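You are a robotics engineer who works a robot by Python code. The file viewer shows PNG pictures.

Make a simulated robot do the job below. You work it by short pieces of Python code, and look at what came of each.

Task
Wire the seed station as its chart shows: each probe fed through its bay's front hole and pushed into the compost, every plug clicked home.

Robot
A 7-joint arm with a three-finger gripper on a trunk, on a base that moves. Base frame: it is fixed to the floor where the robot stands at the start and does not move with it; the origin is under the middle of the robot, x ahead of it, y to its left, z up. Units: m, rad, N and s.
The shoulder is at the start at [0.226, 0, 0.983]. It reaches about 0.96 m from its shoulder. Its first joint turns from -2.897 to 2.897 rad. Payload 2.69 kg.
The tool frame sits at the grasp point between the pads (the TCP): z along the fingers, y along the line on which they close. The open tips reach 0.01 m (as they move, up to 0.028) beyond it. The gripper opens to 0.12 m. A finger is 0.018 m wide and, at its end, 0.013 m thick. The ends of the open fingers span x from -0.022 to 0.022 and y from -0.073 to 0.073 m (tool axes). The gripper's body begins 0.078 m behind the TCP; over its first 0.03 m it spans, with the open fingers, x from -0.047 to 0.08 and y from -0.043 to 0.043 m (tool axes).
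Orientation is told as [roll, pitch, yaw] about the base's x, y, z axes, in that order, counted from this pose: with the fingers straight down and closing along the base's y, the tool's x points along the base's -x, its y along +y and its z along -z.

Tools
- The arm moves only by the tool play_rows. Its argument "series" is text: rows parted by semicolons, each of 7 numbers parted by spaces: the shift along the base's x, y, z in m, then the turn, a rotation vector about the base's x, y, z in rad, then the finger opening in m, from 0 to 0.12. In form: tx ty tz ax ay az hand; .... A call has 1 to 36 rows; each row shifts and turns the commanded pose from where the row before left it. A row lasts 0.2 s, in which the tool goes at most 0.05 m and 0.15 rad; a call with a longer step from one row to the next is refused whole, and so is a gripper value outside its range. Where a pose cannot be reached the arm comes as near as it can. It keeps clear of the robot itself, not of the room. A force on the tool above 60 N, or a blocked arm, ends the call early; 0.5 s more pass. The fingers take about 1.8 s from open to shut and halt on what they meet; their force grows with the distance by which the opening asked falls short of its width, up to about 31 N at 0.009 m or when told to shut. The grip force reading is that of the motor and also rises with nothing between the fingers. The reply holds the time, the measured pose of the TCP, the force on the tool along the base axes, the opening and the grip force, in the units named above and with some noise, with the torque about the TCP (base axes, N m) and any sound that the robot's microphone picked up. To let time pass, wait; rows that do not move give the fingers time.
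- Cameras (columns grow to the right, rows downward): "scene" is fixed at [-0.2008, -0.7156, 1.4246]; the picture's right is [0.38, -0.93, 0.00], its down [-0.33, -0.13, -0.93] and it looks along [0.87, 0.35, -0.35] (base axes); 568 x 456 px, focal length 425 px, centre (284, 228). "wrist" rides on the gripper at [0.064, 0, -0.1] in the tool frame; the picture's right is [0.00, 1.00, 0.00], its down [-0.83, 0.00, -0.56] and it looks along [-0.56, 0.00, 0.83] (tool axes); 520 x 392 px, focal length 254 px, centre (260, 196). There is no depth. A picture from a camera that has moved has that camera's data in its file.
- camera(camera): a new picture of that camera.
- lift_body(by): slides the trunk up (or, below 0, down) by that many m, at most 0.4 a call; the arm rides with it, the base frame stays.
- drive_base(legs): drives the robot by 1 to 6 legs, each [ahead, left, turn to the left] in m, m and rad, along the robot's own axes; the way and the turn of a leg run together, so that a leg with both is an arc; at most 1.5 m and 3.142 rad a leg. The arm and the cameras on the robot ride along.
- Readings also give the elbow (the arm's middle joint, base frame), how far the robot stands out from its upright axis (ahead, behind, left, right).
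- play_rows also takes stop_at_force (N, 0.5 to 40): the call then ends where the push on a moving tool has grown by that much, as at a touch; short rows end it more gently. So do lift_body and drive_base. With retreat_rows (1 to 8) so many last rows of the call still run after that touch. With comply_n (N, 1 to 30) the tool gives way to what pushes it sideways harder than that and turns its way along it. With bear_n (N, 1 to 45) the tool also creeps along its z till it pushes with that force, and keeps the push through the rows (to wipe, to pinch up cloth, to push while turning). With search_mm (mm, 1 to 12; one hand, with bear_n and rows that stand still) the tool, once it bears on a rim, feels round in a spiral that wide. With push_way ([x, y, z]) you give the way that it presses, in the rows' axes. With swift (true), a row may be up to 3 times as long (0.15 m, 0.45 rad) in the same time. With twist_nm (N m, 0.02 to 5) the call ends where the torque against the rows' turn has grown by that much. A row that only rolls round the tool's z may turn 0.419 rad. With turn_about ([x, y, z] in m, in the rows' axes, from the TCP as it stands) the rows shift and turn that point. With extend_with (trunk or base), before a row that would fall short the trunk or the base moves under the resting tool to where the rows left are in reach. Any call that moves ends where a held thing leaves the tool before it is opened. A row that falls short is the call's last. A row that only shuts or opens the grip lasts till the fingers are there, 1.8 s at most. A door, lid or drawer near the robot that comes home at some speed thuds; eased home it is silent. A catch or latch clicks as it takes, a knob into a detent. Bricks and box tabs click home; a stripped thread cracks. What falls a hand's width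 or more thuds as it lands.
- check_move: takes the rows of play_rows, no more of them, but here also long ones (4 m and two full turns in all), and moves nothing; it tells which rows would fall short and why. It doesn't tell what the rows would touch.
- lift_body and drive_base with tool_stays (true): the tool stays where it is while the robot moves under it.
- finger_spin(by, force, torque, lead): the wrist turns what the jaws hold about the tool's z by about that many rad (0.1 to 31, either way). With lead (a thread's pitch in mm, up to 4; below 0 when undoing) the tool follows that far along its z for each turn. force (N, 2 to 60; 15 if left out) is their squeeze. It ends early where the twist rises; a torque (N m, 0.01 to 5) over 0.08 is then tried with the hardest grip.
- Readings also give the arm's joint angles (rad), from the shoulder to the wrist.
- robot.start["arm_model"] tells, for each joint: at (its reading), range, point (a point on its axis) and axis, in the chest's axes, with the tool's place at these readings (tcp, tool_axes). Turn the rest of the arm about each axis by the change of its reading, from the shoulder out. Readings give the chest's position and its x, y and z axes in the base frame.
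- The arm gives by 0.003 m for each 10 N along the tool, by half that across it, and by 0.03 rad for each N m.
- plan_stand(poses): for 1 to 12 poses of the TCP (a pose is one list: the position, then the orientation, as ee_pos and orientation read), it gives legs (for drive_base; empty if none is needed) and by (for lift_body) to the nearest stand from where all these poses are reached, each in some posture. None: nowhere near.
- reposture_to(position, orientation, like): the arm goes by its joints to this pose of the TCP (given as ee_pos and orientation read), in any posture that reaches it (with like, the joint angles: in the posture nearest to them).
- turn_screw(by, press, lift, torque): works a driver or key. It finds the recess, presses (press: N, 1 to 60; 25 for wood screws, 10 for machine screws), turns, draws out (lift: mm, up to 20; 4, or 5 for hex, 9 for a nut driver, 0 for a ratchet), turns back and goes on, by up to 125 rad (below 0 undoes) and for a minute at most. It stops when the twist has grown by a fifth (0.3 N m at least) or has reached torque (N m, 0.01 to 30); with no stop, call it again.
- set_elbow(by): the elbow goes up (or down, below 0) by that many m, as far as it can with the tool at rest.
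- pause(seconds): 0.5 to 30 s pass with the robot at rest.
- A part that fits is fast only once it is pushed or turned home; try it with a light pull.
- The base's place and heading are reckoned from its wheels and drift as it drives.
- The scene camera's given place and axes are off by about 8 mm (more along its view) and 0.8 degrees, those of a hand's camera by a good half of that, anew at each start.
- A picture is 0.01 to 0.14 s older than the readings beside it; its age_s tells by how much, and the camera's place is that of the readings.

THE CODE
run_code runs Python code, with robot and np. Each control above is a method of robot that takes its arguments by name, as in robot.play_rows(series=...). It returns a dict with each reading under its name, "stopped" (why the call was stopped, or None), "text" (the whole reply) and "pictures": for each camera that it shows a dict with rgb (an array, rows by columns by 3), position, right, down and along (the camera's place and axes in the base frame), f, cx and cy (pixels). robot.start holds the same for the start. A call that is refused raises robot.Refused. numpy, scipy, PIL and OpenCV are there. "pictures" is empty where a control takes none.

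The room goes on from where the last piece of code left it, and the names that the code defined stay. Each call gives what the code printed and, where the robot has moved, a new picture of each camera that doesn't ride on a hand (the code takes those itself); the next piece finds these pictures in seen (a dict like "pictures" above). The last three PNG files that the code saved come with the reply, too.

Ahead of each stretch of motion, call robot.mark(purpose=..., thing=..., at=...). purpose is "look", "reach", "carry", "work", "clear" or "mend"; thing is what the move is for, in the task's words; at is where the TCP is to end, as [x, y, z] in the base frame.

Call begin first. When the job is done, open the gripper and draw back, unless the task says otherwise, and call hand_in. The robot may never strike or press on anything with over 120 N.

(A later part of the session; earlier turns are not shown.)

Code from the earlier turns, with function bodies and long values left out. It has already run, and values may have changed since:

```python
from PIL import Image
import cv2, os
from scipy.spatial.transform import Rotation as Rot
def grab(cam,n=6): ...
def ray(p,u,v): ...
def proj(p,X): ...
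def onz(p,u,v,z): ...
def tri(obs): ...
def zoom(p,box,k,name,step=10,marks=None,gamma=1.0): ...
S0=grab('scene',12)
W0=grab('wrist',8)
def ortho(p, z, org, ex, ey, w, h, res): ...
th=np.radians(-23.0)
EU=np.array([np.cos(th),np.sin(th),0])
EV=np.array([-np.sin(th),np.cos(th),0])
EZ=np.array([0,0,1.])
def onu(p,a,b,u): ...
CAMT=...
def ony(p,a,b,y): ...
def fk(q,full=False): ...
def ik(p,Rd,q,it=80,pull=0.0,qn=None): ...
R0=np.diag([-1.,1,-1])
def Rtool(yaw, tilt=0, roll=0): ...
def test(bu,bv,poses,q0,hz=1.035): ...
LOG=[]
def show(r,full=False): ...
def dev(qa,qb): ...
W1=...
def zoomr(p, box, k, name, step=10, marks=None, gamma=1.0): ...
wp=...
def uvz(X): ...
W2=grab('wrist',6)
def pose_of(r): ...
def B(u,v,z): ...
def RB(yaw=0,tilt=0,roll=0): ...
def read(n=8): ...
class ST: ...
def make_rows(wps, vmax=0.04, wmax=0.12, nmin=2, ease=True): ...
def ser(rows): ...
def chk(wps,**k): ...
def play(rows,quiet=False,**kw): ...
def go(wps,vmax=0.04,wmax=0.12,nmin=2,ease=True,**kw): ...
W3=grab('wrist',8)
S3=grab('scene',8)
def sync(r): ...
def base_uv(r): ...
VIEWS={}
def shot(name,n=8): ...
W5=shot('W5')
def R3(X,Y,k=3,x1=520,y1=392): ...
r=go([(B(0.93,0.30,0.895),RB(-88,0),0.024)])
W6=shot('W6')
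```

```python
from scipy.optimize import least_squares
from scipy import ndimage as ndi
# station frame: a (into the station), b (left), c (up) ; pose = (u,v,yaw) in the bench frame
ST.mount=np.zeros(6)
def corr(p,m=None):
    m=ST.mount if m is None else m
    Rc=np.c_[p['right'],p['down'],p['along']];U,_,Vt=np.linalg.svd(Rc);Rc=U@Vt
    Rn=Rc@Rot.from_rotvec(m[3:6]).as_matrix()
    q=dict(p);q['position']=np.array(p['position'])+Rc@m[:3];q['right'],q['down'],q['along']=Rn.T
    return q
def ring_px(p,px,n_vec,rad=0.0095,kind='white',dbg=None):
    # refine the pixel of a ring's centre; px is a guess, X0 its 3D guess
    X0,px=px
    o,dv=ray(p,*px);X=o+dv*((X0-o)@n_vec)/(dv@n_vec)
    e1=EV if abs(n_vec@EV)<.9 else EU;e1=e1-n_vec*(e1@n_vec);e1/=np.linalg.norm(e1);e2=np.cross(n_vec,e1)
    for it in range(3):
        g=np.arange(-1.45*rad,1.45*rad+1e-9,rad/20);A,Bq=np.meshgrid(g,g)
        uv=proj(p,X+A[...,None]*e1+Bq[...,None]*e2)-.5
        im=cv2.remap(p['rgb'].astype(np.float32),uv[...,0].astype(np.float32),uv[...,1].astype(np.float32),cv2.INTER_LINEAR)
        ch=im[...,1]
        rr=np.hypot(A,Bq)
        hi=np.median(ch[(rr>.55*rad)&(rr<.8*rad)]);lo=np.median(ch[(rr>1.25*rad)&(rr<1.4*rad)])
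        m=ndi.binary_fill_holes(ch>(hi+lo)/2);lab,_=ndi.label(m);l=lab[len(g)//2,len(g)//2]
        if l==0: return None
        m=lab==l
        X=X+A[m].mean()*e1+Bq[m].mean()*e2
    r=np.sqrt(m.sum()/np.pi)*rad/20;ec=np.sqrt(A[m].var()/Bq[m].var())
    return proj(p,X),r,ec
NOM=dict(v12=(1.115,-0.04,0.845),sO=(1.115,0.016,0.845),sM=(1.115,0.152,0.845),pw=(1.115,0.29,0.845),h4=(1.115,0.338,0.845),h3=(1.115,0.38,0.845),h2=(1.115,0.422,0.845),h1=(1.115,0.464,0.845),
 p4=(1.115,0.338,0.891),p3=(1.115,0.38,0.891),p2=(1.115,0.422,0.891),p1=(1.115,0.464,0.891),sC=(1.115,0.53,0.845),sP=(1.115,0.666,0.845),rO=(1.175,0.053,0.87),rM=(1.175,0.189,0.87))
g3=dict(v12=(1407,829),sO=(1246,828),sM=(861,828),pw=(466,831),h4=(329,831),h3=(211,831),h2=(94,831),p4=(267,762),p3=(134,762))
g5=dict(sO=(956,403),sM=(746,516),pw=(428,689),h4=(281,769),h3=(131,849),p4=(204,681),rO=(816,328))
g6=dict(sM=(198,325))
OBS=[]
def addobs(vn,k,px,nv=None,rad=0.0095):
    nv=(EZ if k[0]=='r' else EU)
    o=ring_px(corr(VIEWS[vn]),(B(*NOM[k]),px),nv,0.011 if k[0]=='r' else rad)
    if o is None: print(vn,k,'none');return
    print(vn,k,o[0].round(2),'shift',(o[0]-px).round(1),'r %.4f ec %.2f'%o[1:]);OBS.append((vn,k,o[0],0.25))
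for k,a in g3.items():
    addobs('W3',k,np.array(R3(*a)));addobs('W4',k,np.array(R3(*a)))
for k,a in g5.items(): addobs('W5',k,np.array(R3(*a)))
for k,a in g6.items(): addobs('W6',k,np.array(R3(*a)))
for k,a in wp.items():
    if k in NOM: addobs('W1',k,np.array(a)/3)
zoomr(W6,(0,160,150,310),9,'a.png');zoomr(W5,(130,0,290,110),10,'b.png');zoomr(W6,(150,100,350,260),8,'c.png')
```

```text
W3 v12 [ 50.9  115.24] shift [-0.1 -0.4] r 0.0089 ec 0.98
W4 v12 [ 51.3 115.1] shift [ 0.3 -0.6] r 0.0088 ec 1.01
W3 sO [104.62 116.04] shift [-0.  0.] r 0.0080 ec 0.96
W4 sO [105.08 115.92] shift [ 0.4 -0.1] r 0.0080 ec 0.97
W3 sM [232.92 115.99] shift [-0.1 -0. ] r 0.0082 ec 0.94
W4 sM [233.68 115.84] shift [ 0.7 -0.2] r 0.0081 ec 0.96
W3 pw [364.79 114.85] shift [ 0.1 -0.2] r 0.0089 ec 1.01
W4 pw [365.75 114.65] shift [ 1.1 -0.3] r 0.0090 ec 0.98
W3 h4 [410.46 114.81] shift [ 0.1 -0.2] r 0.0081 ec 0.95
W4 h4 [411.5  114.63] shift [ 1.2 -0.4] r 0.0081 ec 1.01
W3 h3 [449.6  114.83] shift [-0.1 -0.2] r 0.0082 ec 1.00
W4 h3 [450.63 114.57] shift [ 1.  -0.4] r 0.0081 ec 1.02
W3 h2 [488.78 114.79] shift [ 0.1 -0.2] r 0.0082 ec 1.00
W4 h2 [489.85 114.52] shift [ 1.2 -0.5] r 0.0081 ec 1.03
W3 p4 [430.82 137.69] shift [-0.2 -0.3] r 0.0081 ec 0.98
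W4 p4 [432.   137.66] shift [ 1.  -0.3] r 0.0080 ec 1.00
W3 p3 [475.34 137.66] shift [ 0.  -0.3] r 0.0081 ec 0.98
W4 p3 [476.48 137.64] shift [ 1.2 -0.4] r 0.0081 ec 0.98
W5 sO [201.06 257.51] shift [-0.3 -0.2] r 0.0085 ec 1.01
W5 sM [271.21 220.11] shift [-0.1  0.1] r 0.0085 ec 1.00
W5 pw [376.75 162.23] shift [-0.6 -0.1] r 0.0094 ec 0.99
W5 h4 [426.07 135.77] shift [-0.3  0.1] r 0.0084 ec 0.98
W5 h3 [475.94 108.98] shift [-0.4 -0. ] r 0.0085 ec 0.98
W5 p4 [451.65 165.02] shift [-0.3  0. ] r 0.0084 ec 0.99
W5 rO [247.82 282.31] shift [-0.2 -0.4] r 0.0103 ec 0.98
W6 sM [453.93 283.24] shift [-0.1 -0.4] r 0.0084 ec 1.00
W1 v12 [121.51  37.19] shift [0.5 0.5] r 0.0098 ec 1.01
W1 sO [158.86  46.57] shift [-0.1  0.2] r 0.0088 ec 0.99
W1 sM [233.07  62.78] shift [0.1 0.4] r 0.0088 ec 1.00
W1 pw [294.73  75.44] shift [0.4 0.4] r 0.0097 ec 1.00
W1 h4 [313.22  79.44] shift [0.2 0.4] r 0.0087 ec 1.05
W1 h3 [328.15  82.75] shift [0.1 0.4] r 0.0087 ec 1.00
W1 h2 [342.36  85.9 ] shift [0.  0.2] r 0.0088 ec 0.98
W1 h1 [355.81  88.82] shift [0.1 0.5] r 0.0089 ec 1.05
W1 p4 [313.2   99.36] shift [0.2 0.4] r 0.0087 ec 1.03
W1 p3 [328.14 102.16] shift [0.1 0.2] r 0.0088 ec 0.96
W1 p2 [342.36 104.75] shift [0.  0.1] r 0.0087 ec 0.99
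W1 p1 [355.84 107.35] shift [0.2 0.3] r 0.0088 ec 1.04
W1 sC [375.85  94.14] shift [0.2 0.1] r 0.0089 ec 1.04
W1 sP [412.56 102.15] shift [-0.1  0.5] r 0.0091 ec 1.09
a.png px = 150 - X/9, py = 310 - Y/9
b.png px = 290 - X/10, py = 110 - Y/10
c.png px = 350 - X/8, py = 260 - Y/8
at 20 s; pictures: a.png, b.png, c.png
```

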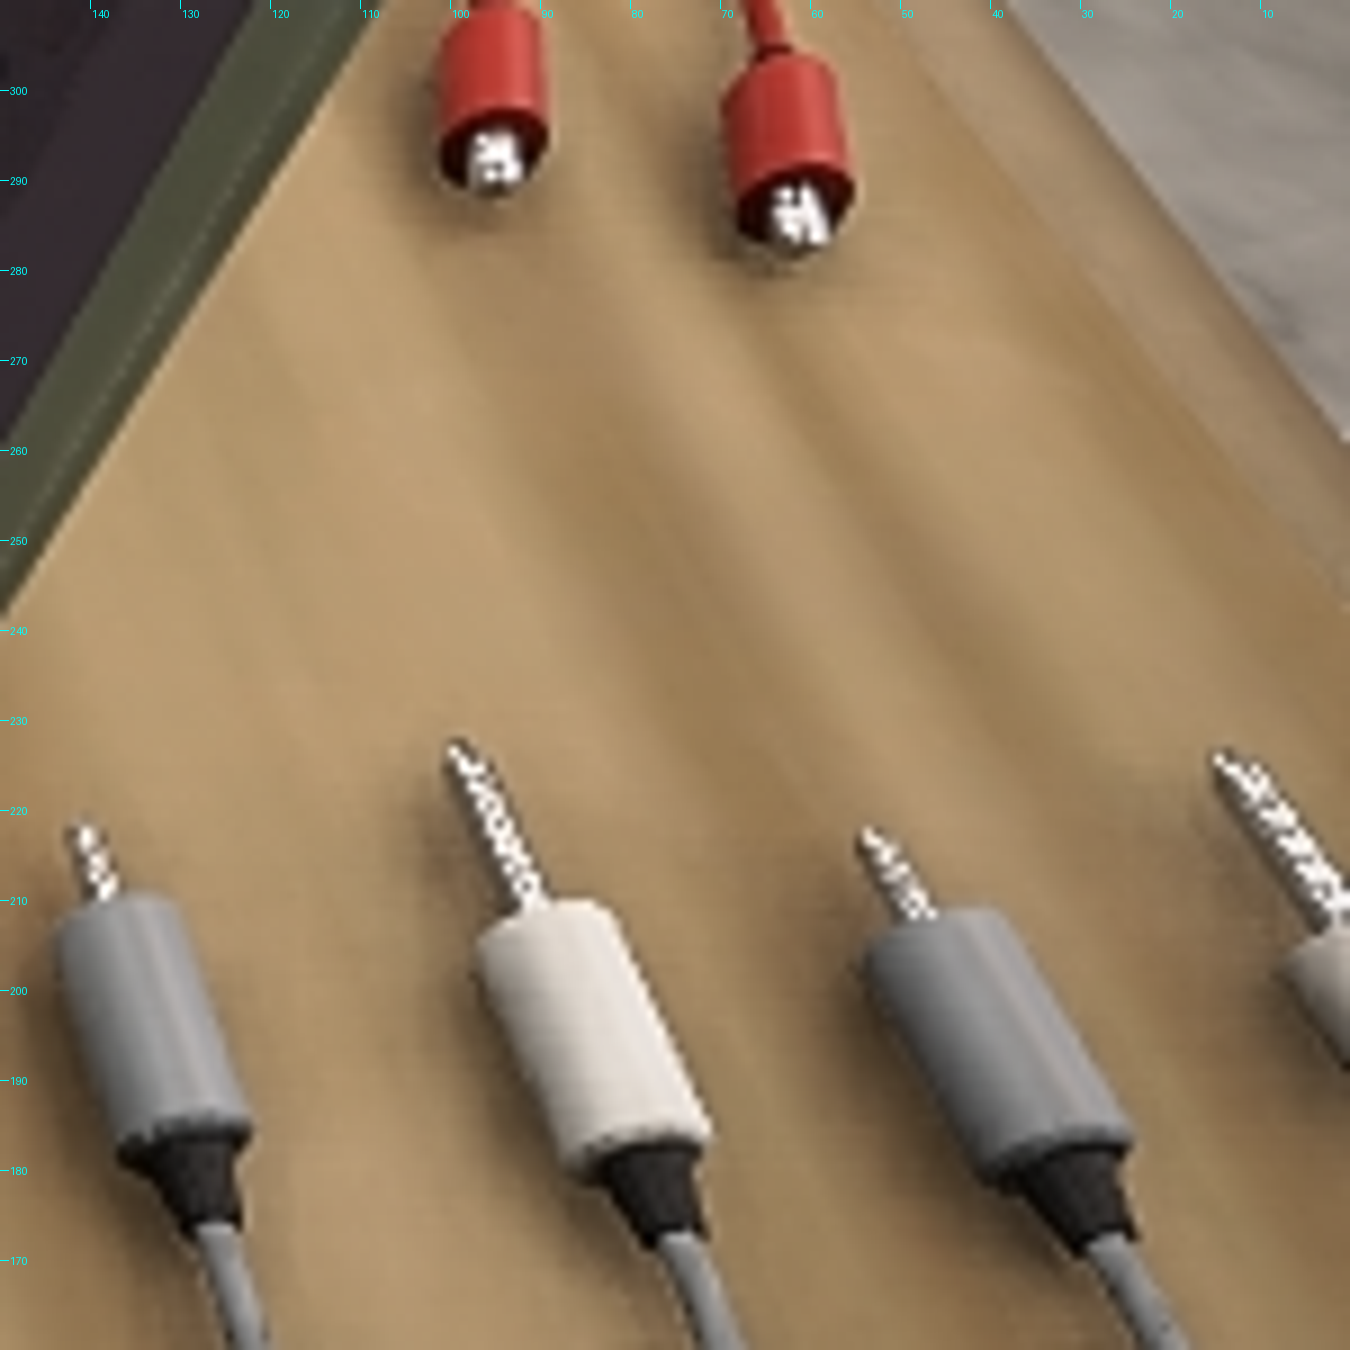

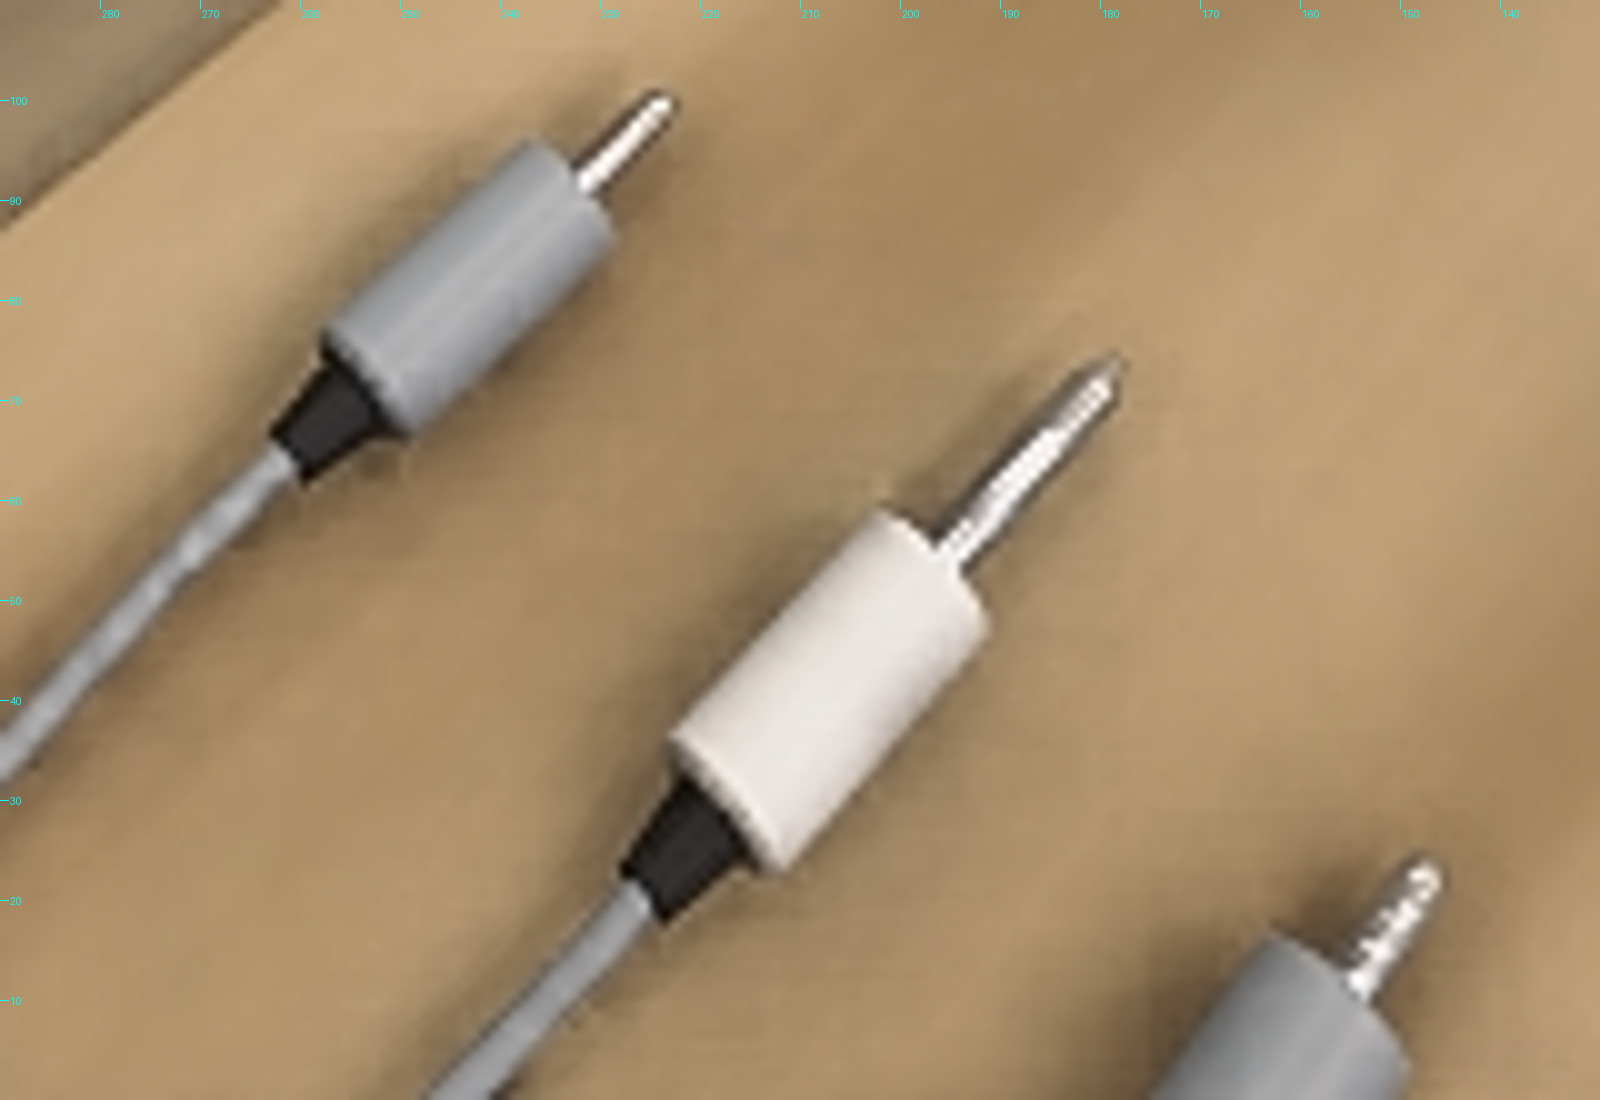

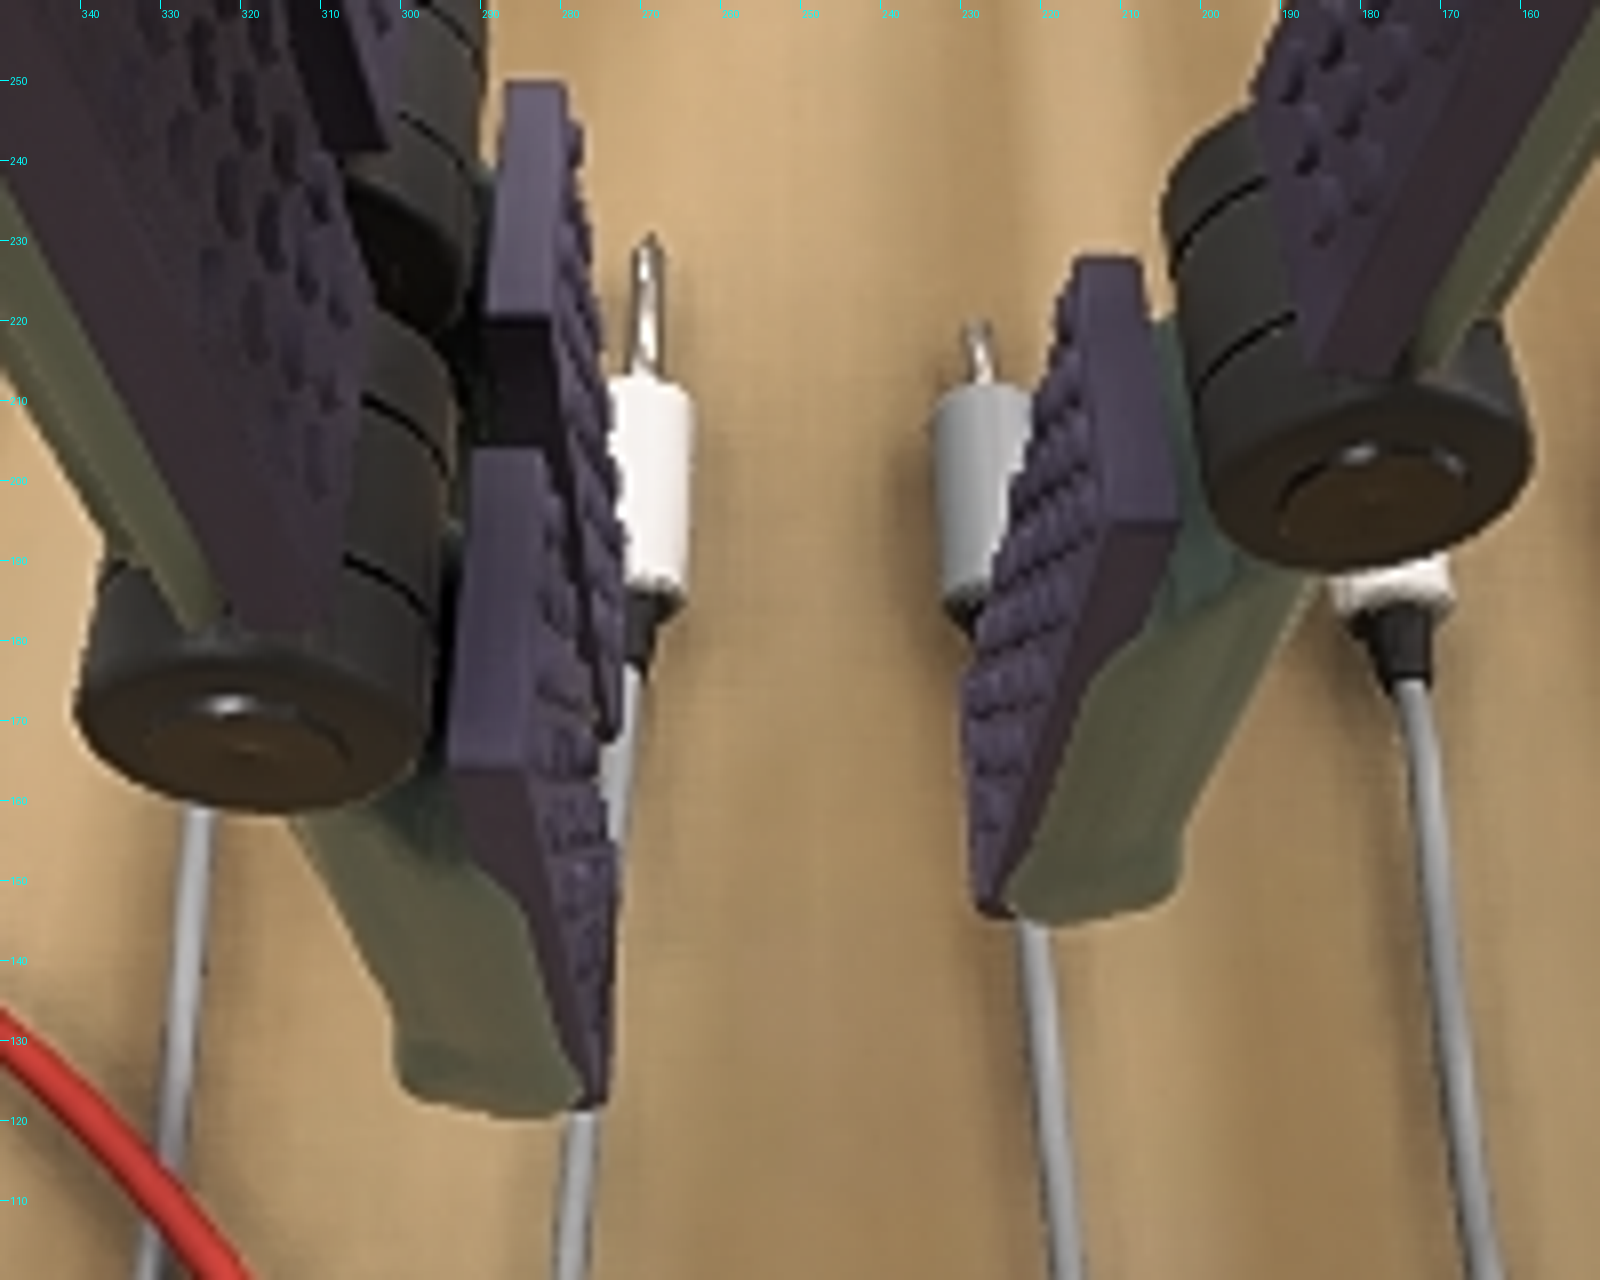

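```python
EXTRA=[('W5','w4tip',(178.2,74.5),.6),('W6','w4tip',(268.6,230.9),.6),('W5','w4rel',(225.8,20.3),.6),('W6','w4rel',(271.3,176.5),.6),('W5','g3tip',(147.2,24.2),.7),('W6','g3tip',(228,220),.7),
 ('W3','rO',(151.4,179.9),.3),('W3','rM',(268.6,180.0),.3)]
FING=[('s',1,0,(122.6,160.6)),('s',-1,0,(133,192)),('s',1,1,(55.6,224)),('s',-1,1,(75.6,260.6)),
 ('r',1,0,(382.6,135)),('r',-1,0,(373.6,169)),('f',1,0,(369.2,184)),('f',-1,0,(361.4,212)),
 ('r',1,1,(450.6,191.4)),('r',-1,1,(430,234.4)),('f',1,1,(420,252)),('f',-1,1,(405.4,283.6))]
# nominal camera in the tool frame, from the readings
for n in ('W3','W4','W5','W6'):
    p=VIEWS[n];r=p.get('r')
    if r is None: continue
    x,R=pose_of(r);print(n,R.T@(p['position']-x),R.T@p['along'],R.T@p['right'])
FREE=dict(w4tip=(0.9416,0.2037,0.8265),w4rel=(0.94,0.26,0.8265),g3tip=(0.86,0.215,0.8265))
def station(s):
    # local coordinates (a,b,c); b=0 at HEAT 4, a=0 on the controller's face, c=0 on the HEAT row
    pit,row,bpw,bM,bO,bC,bP,aB,cB,a12,b12,c12,ar,dr,cr=s
    F={}
    for i,k in enumerate('4321'): F['h'+k]=(0,pit*i,0);F['p'+k]=(0,pit*i,row)
    F['pw']=(0,bpw,0);F['v12']=(a12,b12,c12)
    for k,b in zip('MOCP',(bM,bO,bC,bP)): F['s'+k]=(aB,b,cB);F['r'+k]=(ar,b+dr,cr)
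    return {k:np.array(v) for k,v in F.items()}
def st2b(pose,z0,X):
    return B(pose[0],pose[1],z0)+Rot.from_euler('z',th+pose[2]).apply(X)
s0=np.array([.042,.046,-.049,-.186,-.322,.19,.326,0,0,0,-.38,0,.06,.037,.025])
def solve_ba(OBS,EXTRA,FREE,x_init=None,verbose=True):
    obs=OBS+EXTRA
    vn=sorted({o[0] for o in obs});bs=sorted({VIEWS[v]['base'] for v in vn});fk_=list(FREE)
    def unpack(x):
        i=0
        def take(n):
            nonlocal i;i+=n;return x[i-n:i]
        return dict(m=take(6),s=take(15),z0=take(1)[0],f=take(7),bp=dict(zip(bs,take(3*len(bs)).reshape(-1,3))),ve=dict(zip(vn,take(6*len(vn)).reshape(-1,6))),fr=dict(zip(fk_,take(3*len(fk_)).reshape(-1,3))))
    f0=np.array([.008,.009,.01,-.037,.06,.06,.013])
    x0=np.r_[ST.mount,s0,.845,f0,np.tile([1.115,.338,0],len(bs)),np.zeros(6*len(vn)),np.ravel([FREE[k] for k in fk_])]
    def res(x,det=False):
        P=unpack(x);F=station(P['s']);out=[];D=[]
        cams={v:corr(corr(VIEWS[v],P['ve'][v]),P['m']) for v in vn}
        for v,k,px,sg in obs:
            X=st2b(P['bp'][VIEWS[v]['base']],P['z0'],F[k]) if k in F else B(*P['fr'][k])
            e=proj(cams[v],X)-px;out+=list(e/sg);D.append((v,k,e.round(2)))
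        c=corr(CAMT,P['m']);wt,wb,zt,zb,yt,yb,xo=P['f']
        for n,sx,bb,px in FING:
            X=[dict(s=0,r=xo,f=-xo)[n]+sx*(wb if bb else wt),(yb if bb else yt)*(-1 if n=='s' else 1),zb if bb else zt]
            e=proj(c,X)-px;out+=list(e/0.8);D.append((n,sx,e.round(2)))
        out+=list((P['f']-f0)/[.002,.002,.001,.01,.0007,.0007,.001])
        out+=list(P['m']/[.005,.005,.005,.01,.01,.01])
        out+=list((P['s']-s0)/.02);s=P['s'];out.append(((s[3]-s[4])-(s[6]-s[5]))/.0002)
        for v in vn: out+=list(P['ve'][v]/[.0003,.0003,.0003,.001,.001,.001])
        for a,b in zip(bs[:-1],bs[1:]): out+=list((P['bp'][a]-P['bp'][b])/[.01,.01,.01])
        return D if det else np.array(out)
    sol=least_squares(res,x0,x_scale=.001,loss='soft_l1',f_scale=2)
    P=unpack(sol.x);sd=unpack(np.sqrt(np.diag(np.linalg.inv(sol.jac.T@sol.jac))))
    if verbose:
        print('cost',sol.cost,len(sol.fun)-len(x0))
        for k in('m','s','z0','f','bp','fr'): print(k,P[k],'\n   sd',sd[k])
        print([e for e in res(sol.x,True) if abs(e[2]).max()>.5])
    return P
CAMT=dict(position=np.array([0.064,0,-0.1]),right=np.array([0,1.,0]),down=np.array([-0.8308,0,-0.5565]),along=np.array([-0.5565,0,0.8308]),f=254.5,cx=260,cy=196)
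P=solve_ba(OBS,EXTRA,FREE)
```

```text
W4 [ 0.0645 -0.0018 -0.1006] [-0.5547  0.0014  0.8321] [0.0042 1.     0.001 ]
W5 [ 0.0636 -0.001  -0.1   ] [-0.5567  0.0021  0.8307] [ 0.0036  1.0001 -0.0002]
W6 [ 0.0636 -0.0004 -0.0981] [-0.5539 -0.001   0.8326] [0.003  1.     0.0032]
cost 17.45879626355483 108
m [ 0.0053  0.0006  0.0012 -0.0085 -0.0019  0.0005] 
   sd [0.0004 0.0005 0.0009 0.0016 0.0026 0.0014]
s [ 0.0421  0.0462 -0.0491 -0.1916 -0.3306  0.1935  0.3324  0.0005  0.0017  0.0004 -0.3901 -0.0002  0.0671  0.0394  0.0297] 
   sd [0.0002 0.0003 0.0002 0.0007 0.0012 0.0013 0.0016 0.0005 0.0005 0.0007 0.0015 0.0008 0.0008 0.0004 0.0007]
z0 0.829033250317825 
   sd 0.0014834649639791512
f [ 0.0087  0.0086  0.0096 -0.0362  0.0599  0.0617  0.0129] 
   sd [0.0002 0.0002 0.001  0.001  0.0004 0.0004 0.0002]
bp {0: array([1.1401, 0.3505, 0.0044]), 1: array([1.1343, 0.342 , 0.0026]), 2: array([1.1353, 0.3439, 0.0039])} 
   sd {0: array([0.0024, 0.0014, 0.004 ]), 1: array([0.0008, 0.0007, 0.0025]), 2: array([0.0007, 0.0005, 0.0025])}
fr {'w4tip': array([0.9471, 0.1988, 0.8128]), 'w4rel': array([0.9458, 0.259 , 0.8138]), 'g3tip': array([0.9089, 0.2106, 0.8127])} 
   sd {'w4tip': array([0.0006, 0.0016, 0.0027]), 'w4rel': array([0.0005, 0.0009, 0.0025]), 'g3tip': array([0.0007, 0.0016, 0.0029])}
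[('s', 1, array([-0.83,  0.67])), ('s', -1, array([ 0.63, -0.03])), ('r', 1, array([ 0.64, -0.37])), ('r', -1, array([-0.69, -0.17])), ('f', -1, array([-0.67, -0.55]))]
at 20 s; pictures: none, as the robot has not moved
```

```python
ST.mount=P['m'].copy();ST.P=P
ps=[robot.camera(camera='wrist')['pictures']['wrist'] for _ in range(12)]
print(np.std([p['position'] for p in ps],0),np.std([p['along'] for p in ps],0))
def cv(n): return corr(corr(VIEWS[n],ST.P['ve'][n]),ST.mount) if n in ST.P['ve'] else corr(VIEWS[n])
c5=cv('W5');za=0.8135
def b10(X,Y): return (290-X/10,110-Y/10)
pp={n:uvz(onz(c5,*b10(*a),za)) for n,a in dict(tip=(1118,355),fl=(880,510),fr=(992,628),rl=(668,740),rr=(778,872),rel=(642,897),rell=(620,872),relr=(665,925),gt=(668,92),gfl=(532,137),gfr=(617,237),grl=(322,330),grr=(408,437),cl=(425,1100),cr=(470,1075),n1=(1010,440),n2=(1042,468)).items()}
for k,v in pp.items():print(k,v)
def onplane(p,px,X0,n):
    o,dv=ray(p,*px);return o+dv*((X0-o)@n)/(dv@n)
def locS(X,bi=None):
    bp=ST.P['bp'][ST.base if bi is None else bi]
    return Rot.from_euler('z',-(th+bp[2])).apply(X-B(bp[0],bp[1],ST.P['z0']))
def SW(X,bi=None): return st2b(ST.P['bp'][ST.base if bi is None else bi],ST.P['z0'],np.array(X,float))
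def front_view(p,a,b0,b1,c0,c1,res,name,bi=None):
    bp=ST.P['bp'][ST.base if bi is None else bi];ev=Rot.from_euler('z',th+bp[2]).apply([0,1,0])
    Image.fromarray(ortho(p,0,SW((a,b1,c1),bi),-ev,EZ,b1-b0,c1-c0,res)).save(name);print(name,'b = %.3f - X*%g, c = %.3f - Y*%g'%(b1,res,c1,res))
front_view(cv('W3'),0,-0.42,0.1,-0.03,0.13,0.0003,'a.png',1)
front_view(cv('W5'),0,-0.42,0.1,-0.03,0.13,0.0003,'b.png',2)
front_view(cv('W1'),0,-0.42,0.1,-0.03,0.13,0.0003,'c.png',0)
```

```text
[0. 0. 0.] [0. 0. 0.]
tip [0.9472 0.1991 0.8135]
fl [0.9523 0.2244 0.8135]
fr [0.9406 0.2242 0.8135]
rl [0.952  0.25   0.8135]
rr [0.9404 0.2498 0.8135]
rel [0.946  0.259  0.8135]
rell [0.9482 0.2591 0.8135]
relr [0.9436 0.2589 0.8135]
gt [0.9888 0.2122 0.8135]
gfl [0.9939 0.2249 0.8135]
gfr [0.9824 0.2253 0.8135]
grl [0.9933 0.2508 0.8135]
grr [0.9819 0.2509 0.8135]
cl [0.9474 0.2799 0.8135]
cr [0.9464 0.2764 0.8135]
n1 [0.9488 0.2118 0.8135]
n2 [0.9457 0.2114 0.8135]
a.png b = 0.100 - X*0.0003, c = 0.130 - Y*0.0003
b.png b = 0.100 - X*0.0003, c = 0.130 - Y*0.0003
c.png b = 0.100 - X*0.0003, c = 0.130 - Y*0.0003
at 20 s; pictures: a.png, b.png, c.png
```

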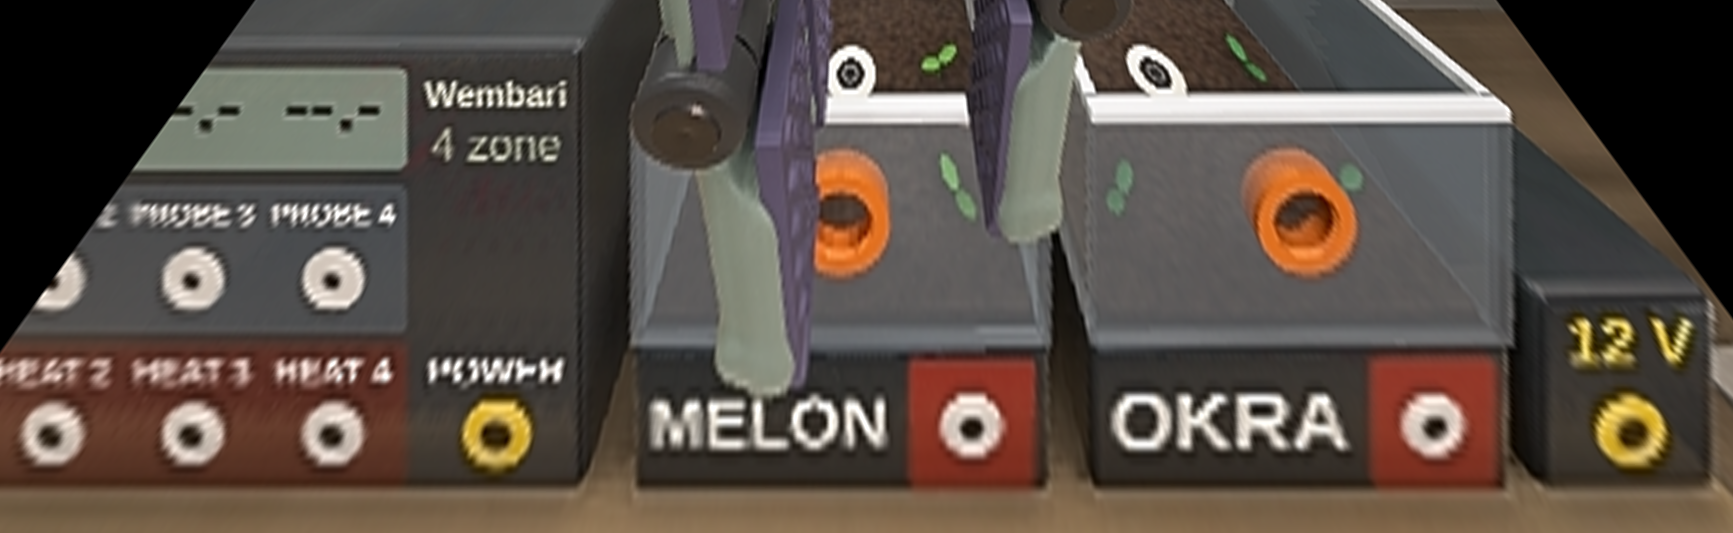

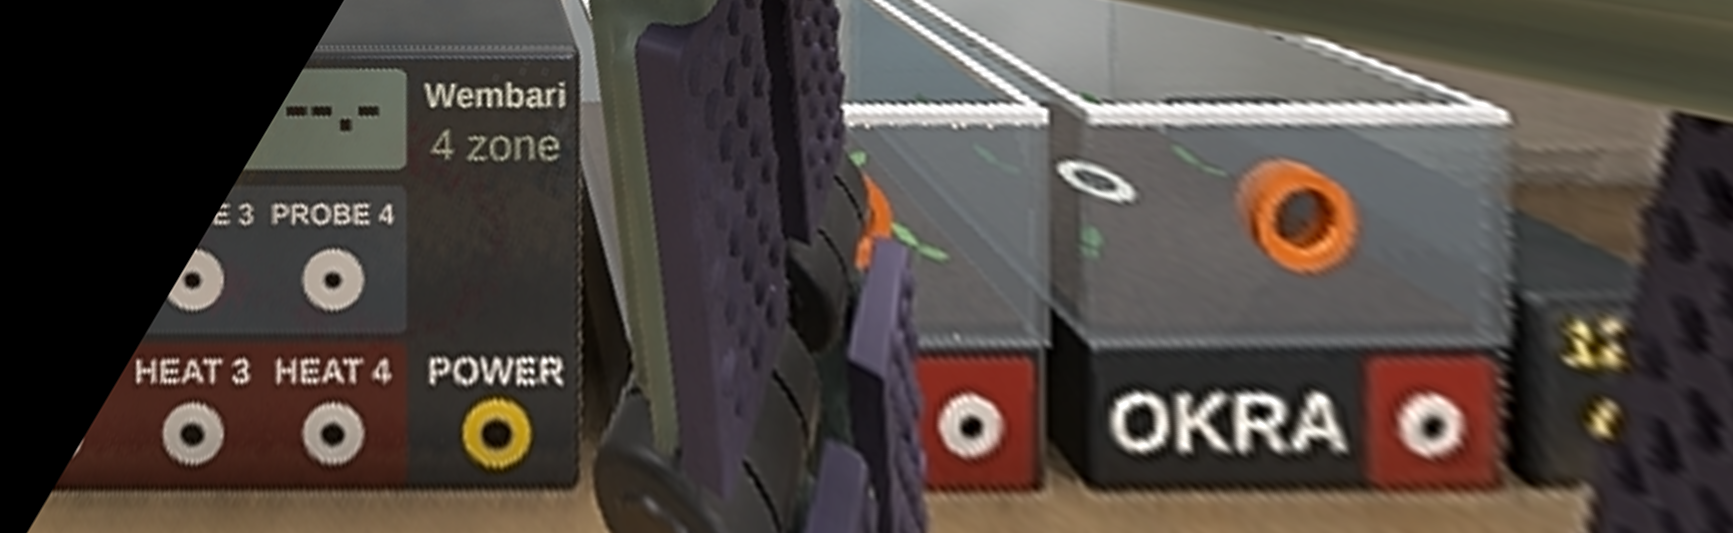

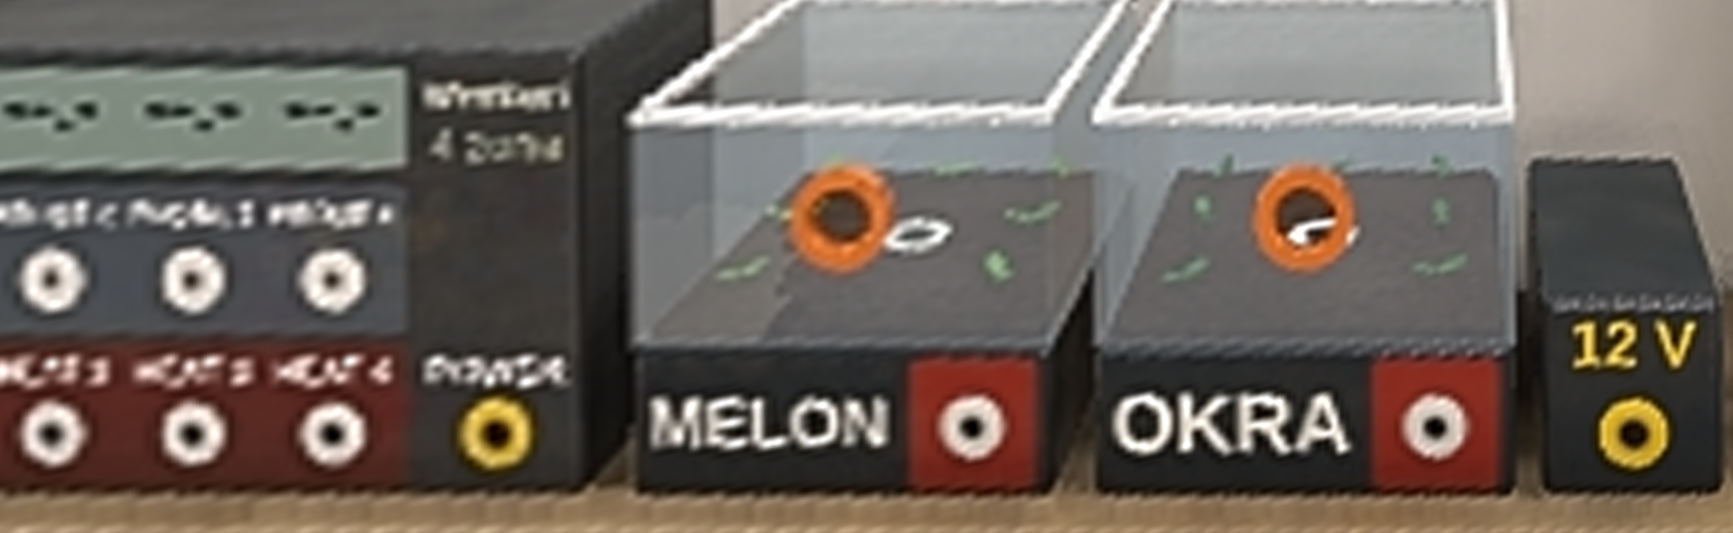

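```python
def CT(): return corr(CAMT)
def toolpose(p):
    # true tool pose from a picture's camera data
    c=corr(p);t=CT();Rc=np.c_[c['right'],c['down'],c['along']];Rt=np.c_[t['right'],t['down'],t['along']]
    R=Rc@Rt.T;return c['position']-R@t['position'],R
def tp():
    return toolpose(robot.camera(camera='wrist')['pictures']['wrist'])
def ypr(R):
    e=Rot.from_matrix(R@R0.T).as_euler('xyz');return np.degrees([e[2]-th,-e[1],e[0]]).round(2)
for n in('W3','W4','W5','W6'):
    x,R=toolpose(VIEWS[n]);print(n,uvz(x),ypr(R))
t=CT()
def c8(X,Y):return (350-X/8,260-Y/8)
for n,a,x in [('rear base',(523,767),.0216),('rear base f',(545,449),.0044),('front base r',(552,317),-.0044),('front base f',(565,82),-.0216),('single r',(1112,521),.0087),('single f',(1075,257),-.0087),('rear tip',(606,1108),.0216),('front tip',(616,742),-.0044),('single tip',(978,915),.0087)]:
    print(n,onplane(t,c8(*a),np.array([x,0,0]),np.array([1.,0,0])))
c6=cv('W6')
for a,z in [((628,690),.8128),((620,800),.811),((581,1130),.809),((573,1270),.809)]: print('cable',uvz(onz(c6,*c8(*a),z)))
c3=cv('W3');zt=ST.P['z0']+0.0976
for n,a in dict(bl=(952,409),br=(1275,409),fr=(1484,660),ib=(1270,418)).items(): print(n,locS(onz(c3,*R3(*a),zt),1))
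print('ctl back',locS(onz(c3,*R3(300,422),ST.P['z0']+.115),1),'wall',locS(onz(c3,*R3(1500,585),0.80),1),'soil back',locS(onz(c3,*R3(1150,543),ST.P['z0']+.028),1))
```

```text
W3 [1.0847 0.1754 1.0004] [ 0.13  9.84 -0.23]
W4 [1.0852 0.1761 1.0009] [ 0.21 10.07 -0.16]
W5 [0.9901 0.2499 0.959 ] [-39.82  10.27   0.15]
W6 [0.9296 0.2995 0.8939] [-87.69   0.22  -0.24]
rear base [ 0.0216  0.0138 -0.0189]
rear base f [ 0.0044  0.0136 -0.0191]
front base r [-0.0044  0.0137 -0.0185]
front base f [-0.0216  0.0138 -0.0184]
single r [ 0.0087 -0.0135 -0.0191]
single f [-0.0087 -0.0136 -0.0182]
rear tip [0.0216 0.0123 0.0278]
front tip [-0.0044  0.0123  0.028 ]
single tip [ 0.0087 -0.0121  0.0277]
cable [0.9456 0.261  0.8128]
cable [0.9457 0.2724 0.811 ]
cable [0.9472 0.3047 0.809 ]
cable [0.9469 0.317  0.809 ]
bl [ 0.123  -0.2279  0.0976]
br [ 0.1236 -0.3519  0.0976]
fr [ 0.0008 -0.3528  0.0976]
ib [ 0.1175 -0.3472  0.0976]
ctl back [ 0.087  -0.0031  0.115 ] wall [ 0.1536 -0.5452 -0.029 ] soil back [ 0.1237 -0.3285  0.028 ]
at 20 s; pictures: none, as the robot has not moved
```

```python
def resync():
    ST.p,ST.R=tp()
def where(tag=''):
    x,R=tp();print(tag,'true uvz',uvz(x),'ypr',ypr(R),'vs cmd mm',(uvz(x-ST.p)*1000).round(1));return x,R
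resync()
r=go([(B(0.9463,0.284,0.852),RB(-91,0),0.013),(B(0.9463,0.284,0.842),RB(-91,0),0.012)],vmax=0.02)
where()
W7=shot('W7',4);zoomr(W7,(180,90,330,260),7,'a.png')
r=play([[0,0,-0.003,0,0,0,0.012]]*4,stop_at_force=2.5)
where()
W8=shot('W8',4);zoomr(W8,(180,90,330,260),7,'b.png')
```

```text
t 20.9 pos [0.9826, -0.1081, 0.844] ori [0.0, 0.004, -1.991] F [0.5, 0.3, 0.0] w 0.0116 gf 0.1 stop None
    ["joints allow a turn about the tool's z of: [2.269, -3.84]"]
   uvz [0.9467 0.2844 0.844 ] err mm [0.4 0.4 2. ] deg 0.24 q [-1.18, 1.628, 1.475, 2.087, -1.667, -1.627, 0.681] elb [0.7  0.55 1.06]
 true uvz [0.9471 0.2844 0.843 ] ypr [-90.9   -0.21   0.01] vs cmd mm [0.8 0.4 1. ]
a.png px = 330 - X/7, py = 260 - Y/7
t 22.2 pos [0.9821, -0.1077, 0.8371] ori [0.002, 0.002, -1.991] F [0.3, 0.4, 1.0] w 0.0116 gf 0.0 stop stopped in row 4: the force on the tool changed by as much as was asked; the commanded pose now lies on the row's line, as far along as the tool got
    ["joints allow a turn about the tool's z of: [2.269, -3.84]", "stopped in row 4: the force on the tool changed by as much as was asked; the commanded pose now lies on the row's line, as far along as the tool got"]
   uvz [0.9461 0.2846 0.8371] err mm [0. 0. 0.] deg 0.0 q [-1.18, 1.618, 1.487, 2.091, -1.649, -1.621, 0.679] elb [0.7  0.55 1.05]
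 true uvz [0.9473 0.2837 0.8358] ypr [-90.84  -0.12   0.06] vs cmd mm [ 1.2 -0.9 -1.3]
b.png px = 330 - X/7, py = 260 - Y/7
at 22 s; pictures: scene, a.png, b.png
```

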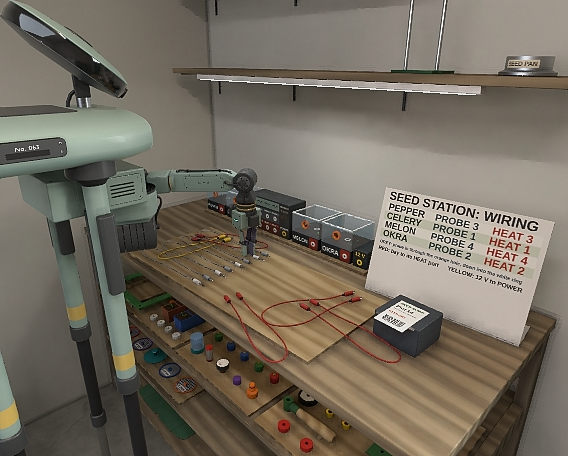

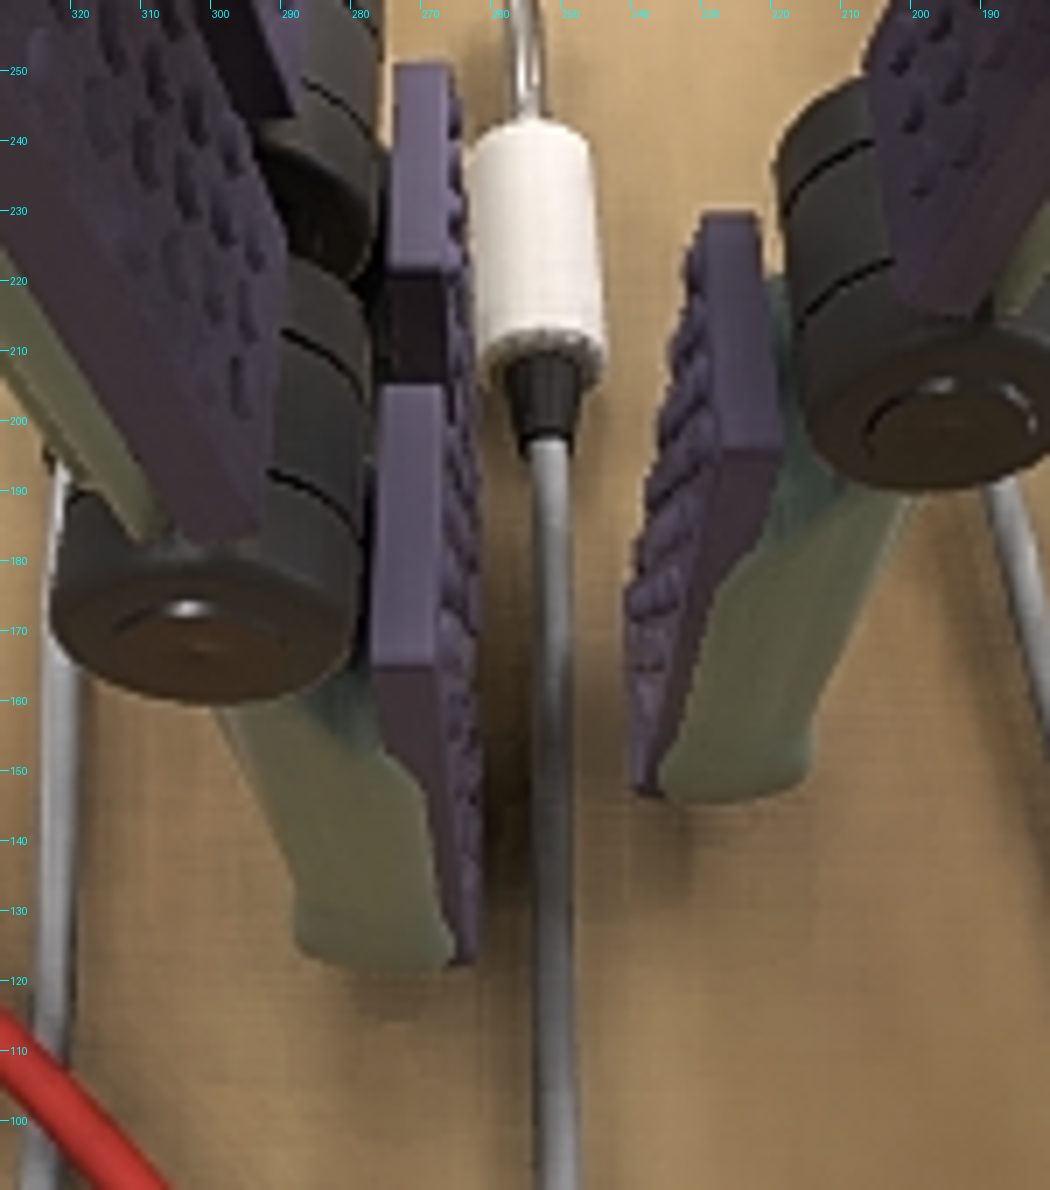

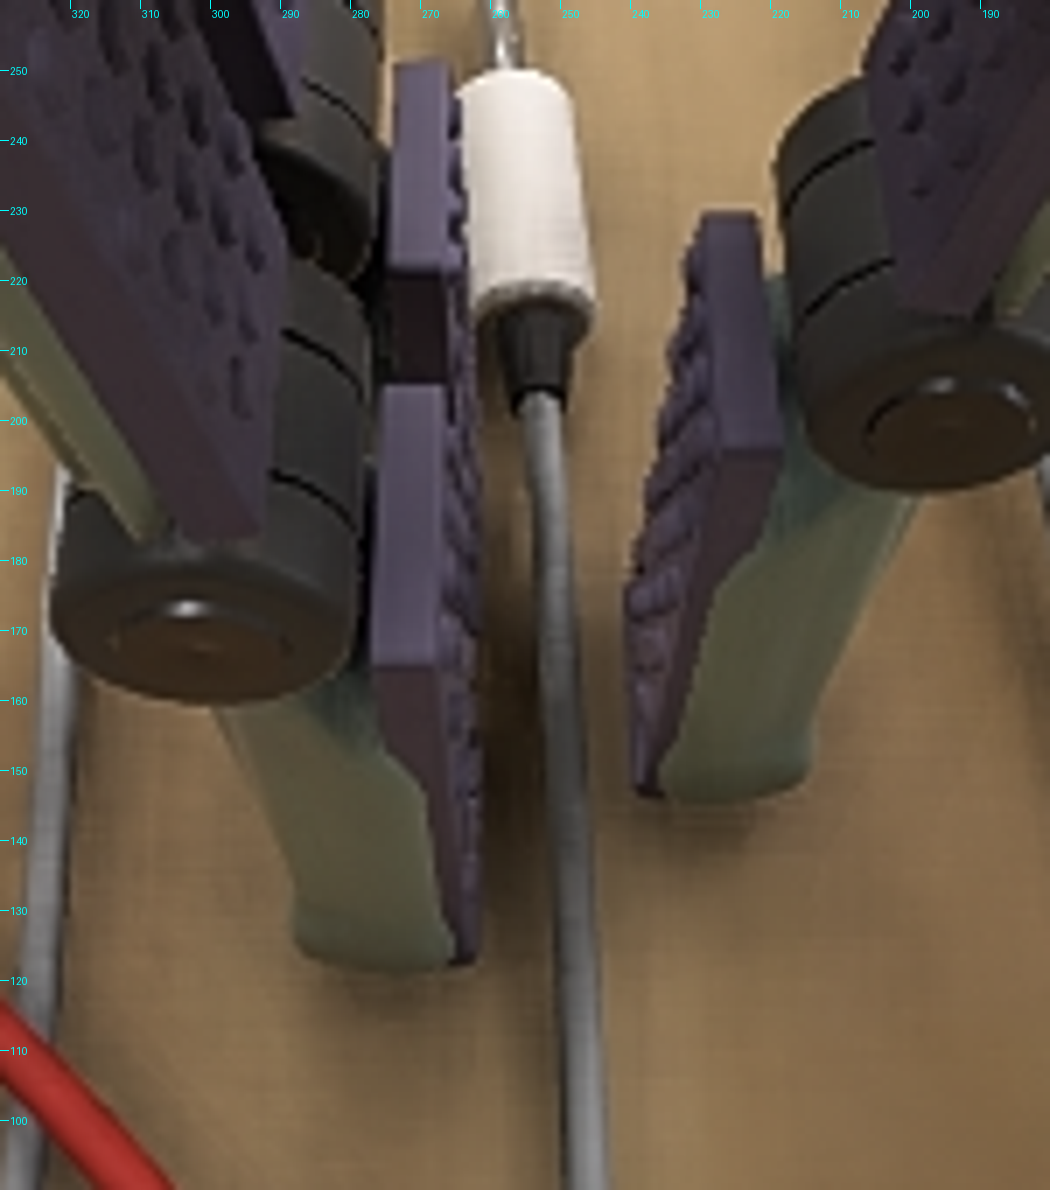

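```python
robot.mark(purpose='reach',thing="MELON probe's cable",at=ST.p.tolist())
r=play([[0,0,-0.001,0,0,0,0.005],[0,0,0,0,0,0,0.0],[0,0,0,0,0,0,0.0]])
resync();W9=shot('W9',4);zoomr(W9,(180,90,330,280),6,'a.png')
robot.mark(purpose='carry',thing='MELON probe',at=SW((-0.03,-0.152,0.09)).tolist())
r=go([(ST.p+B(0.002,-0.01,0.05),RB(-88,0),0.0)],vmax=0.015)
where()
W10=shot('W10',4);zoomr(W10,(150,60,350,330),5,'b.png')
S=grab('scene',8);zoom(S,(215,215,295,285),14,'c.png')
```

```text
t 23.3 pos [0.9825, -0.1074, 0.8363] ori [0.002, 0.002, -1.991] F [0.4, -0.9, -0.5] w 0.0019 gf 30.6 stop None
    ['mean force: [0.1, -0.28, 0.05]', "joints allow a turn about the tool's z of: [2.269, -3.84]"]
   uvz [0.9464 0.285  0.8363] err mm [0.3 0.4 0.2] deg 0.0 q [-1.18, 1.616, 1.489, 2.091, -1.649, -1.62, 0.679] elb [0.7  0.55 1.05]
a.png px = 330 - X/6, py = 280 - Y/6
t 24.9 pos [0.9793, -0.1173, 0.8862] ori [0.004, 0.003, -1.944] F [0.3, -0.2, -0.9] w 0.0019 gf 30.8 stop None
    ["joints allow a turn about the tool's z of: [2.269, -3.665]"]
   uvz [0.9473 0.2747 0.8862] err mm [-1.8  1.1  0.9] deg 0.48 q [-1.15, 1.67, 1.386, 2.066, -1.742, -1.686, 0.611] elb [0.71 0.54 1.07]
 true uvz [0.948  0.2744 0.8851] ypr [-88.14  -0.29   0.32] vs cmd mm [-1.1  0.8 -0.2]
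b.png px = 350 - X/5, py = 330 - Y/5
at 25 s; pictures: scene, a.png, b.png, c.png
```

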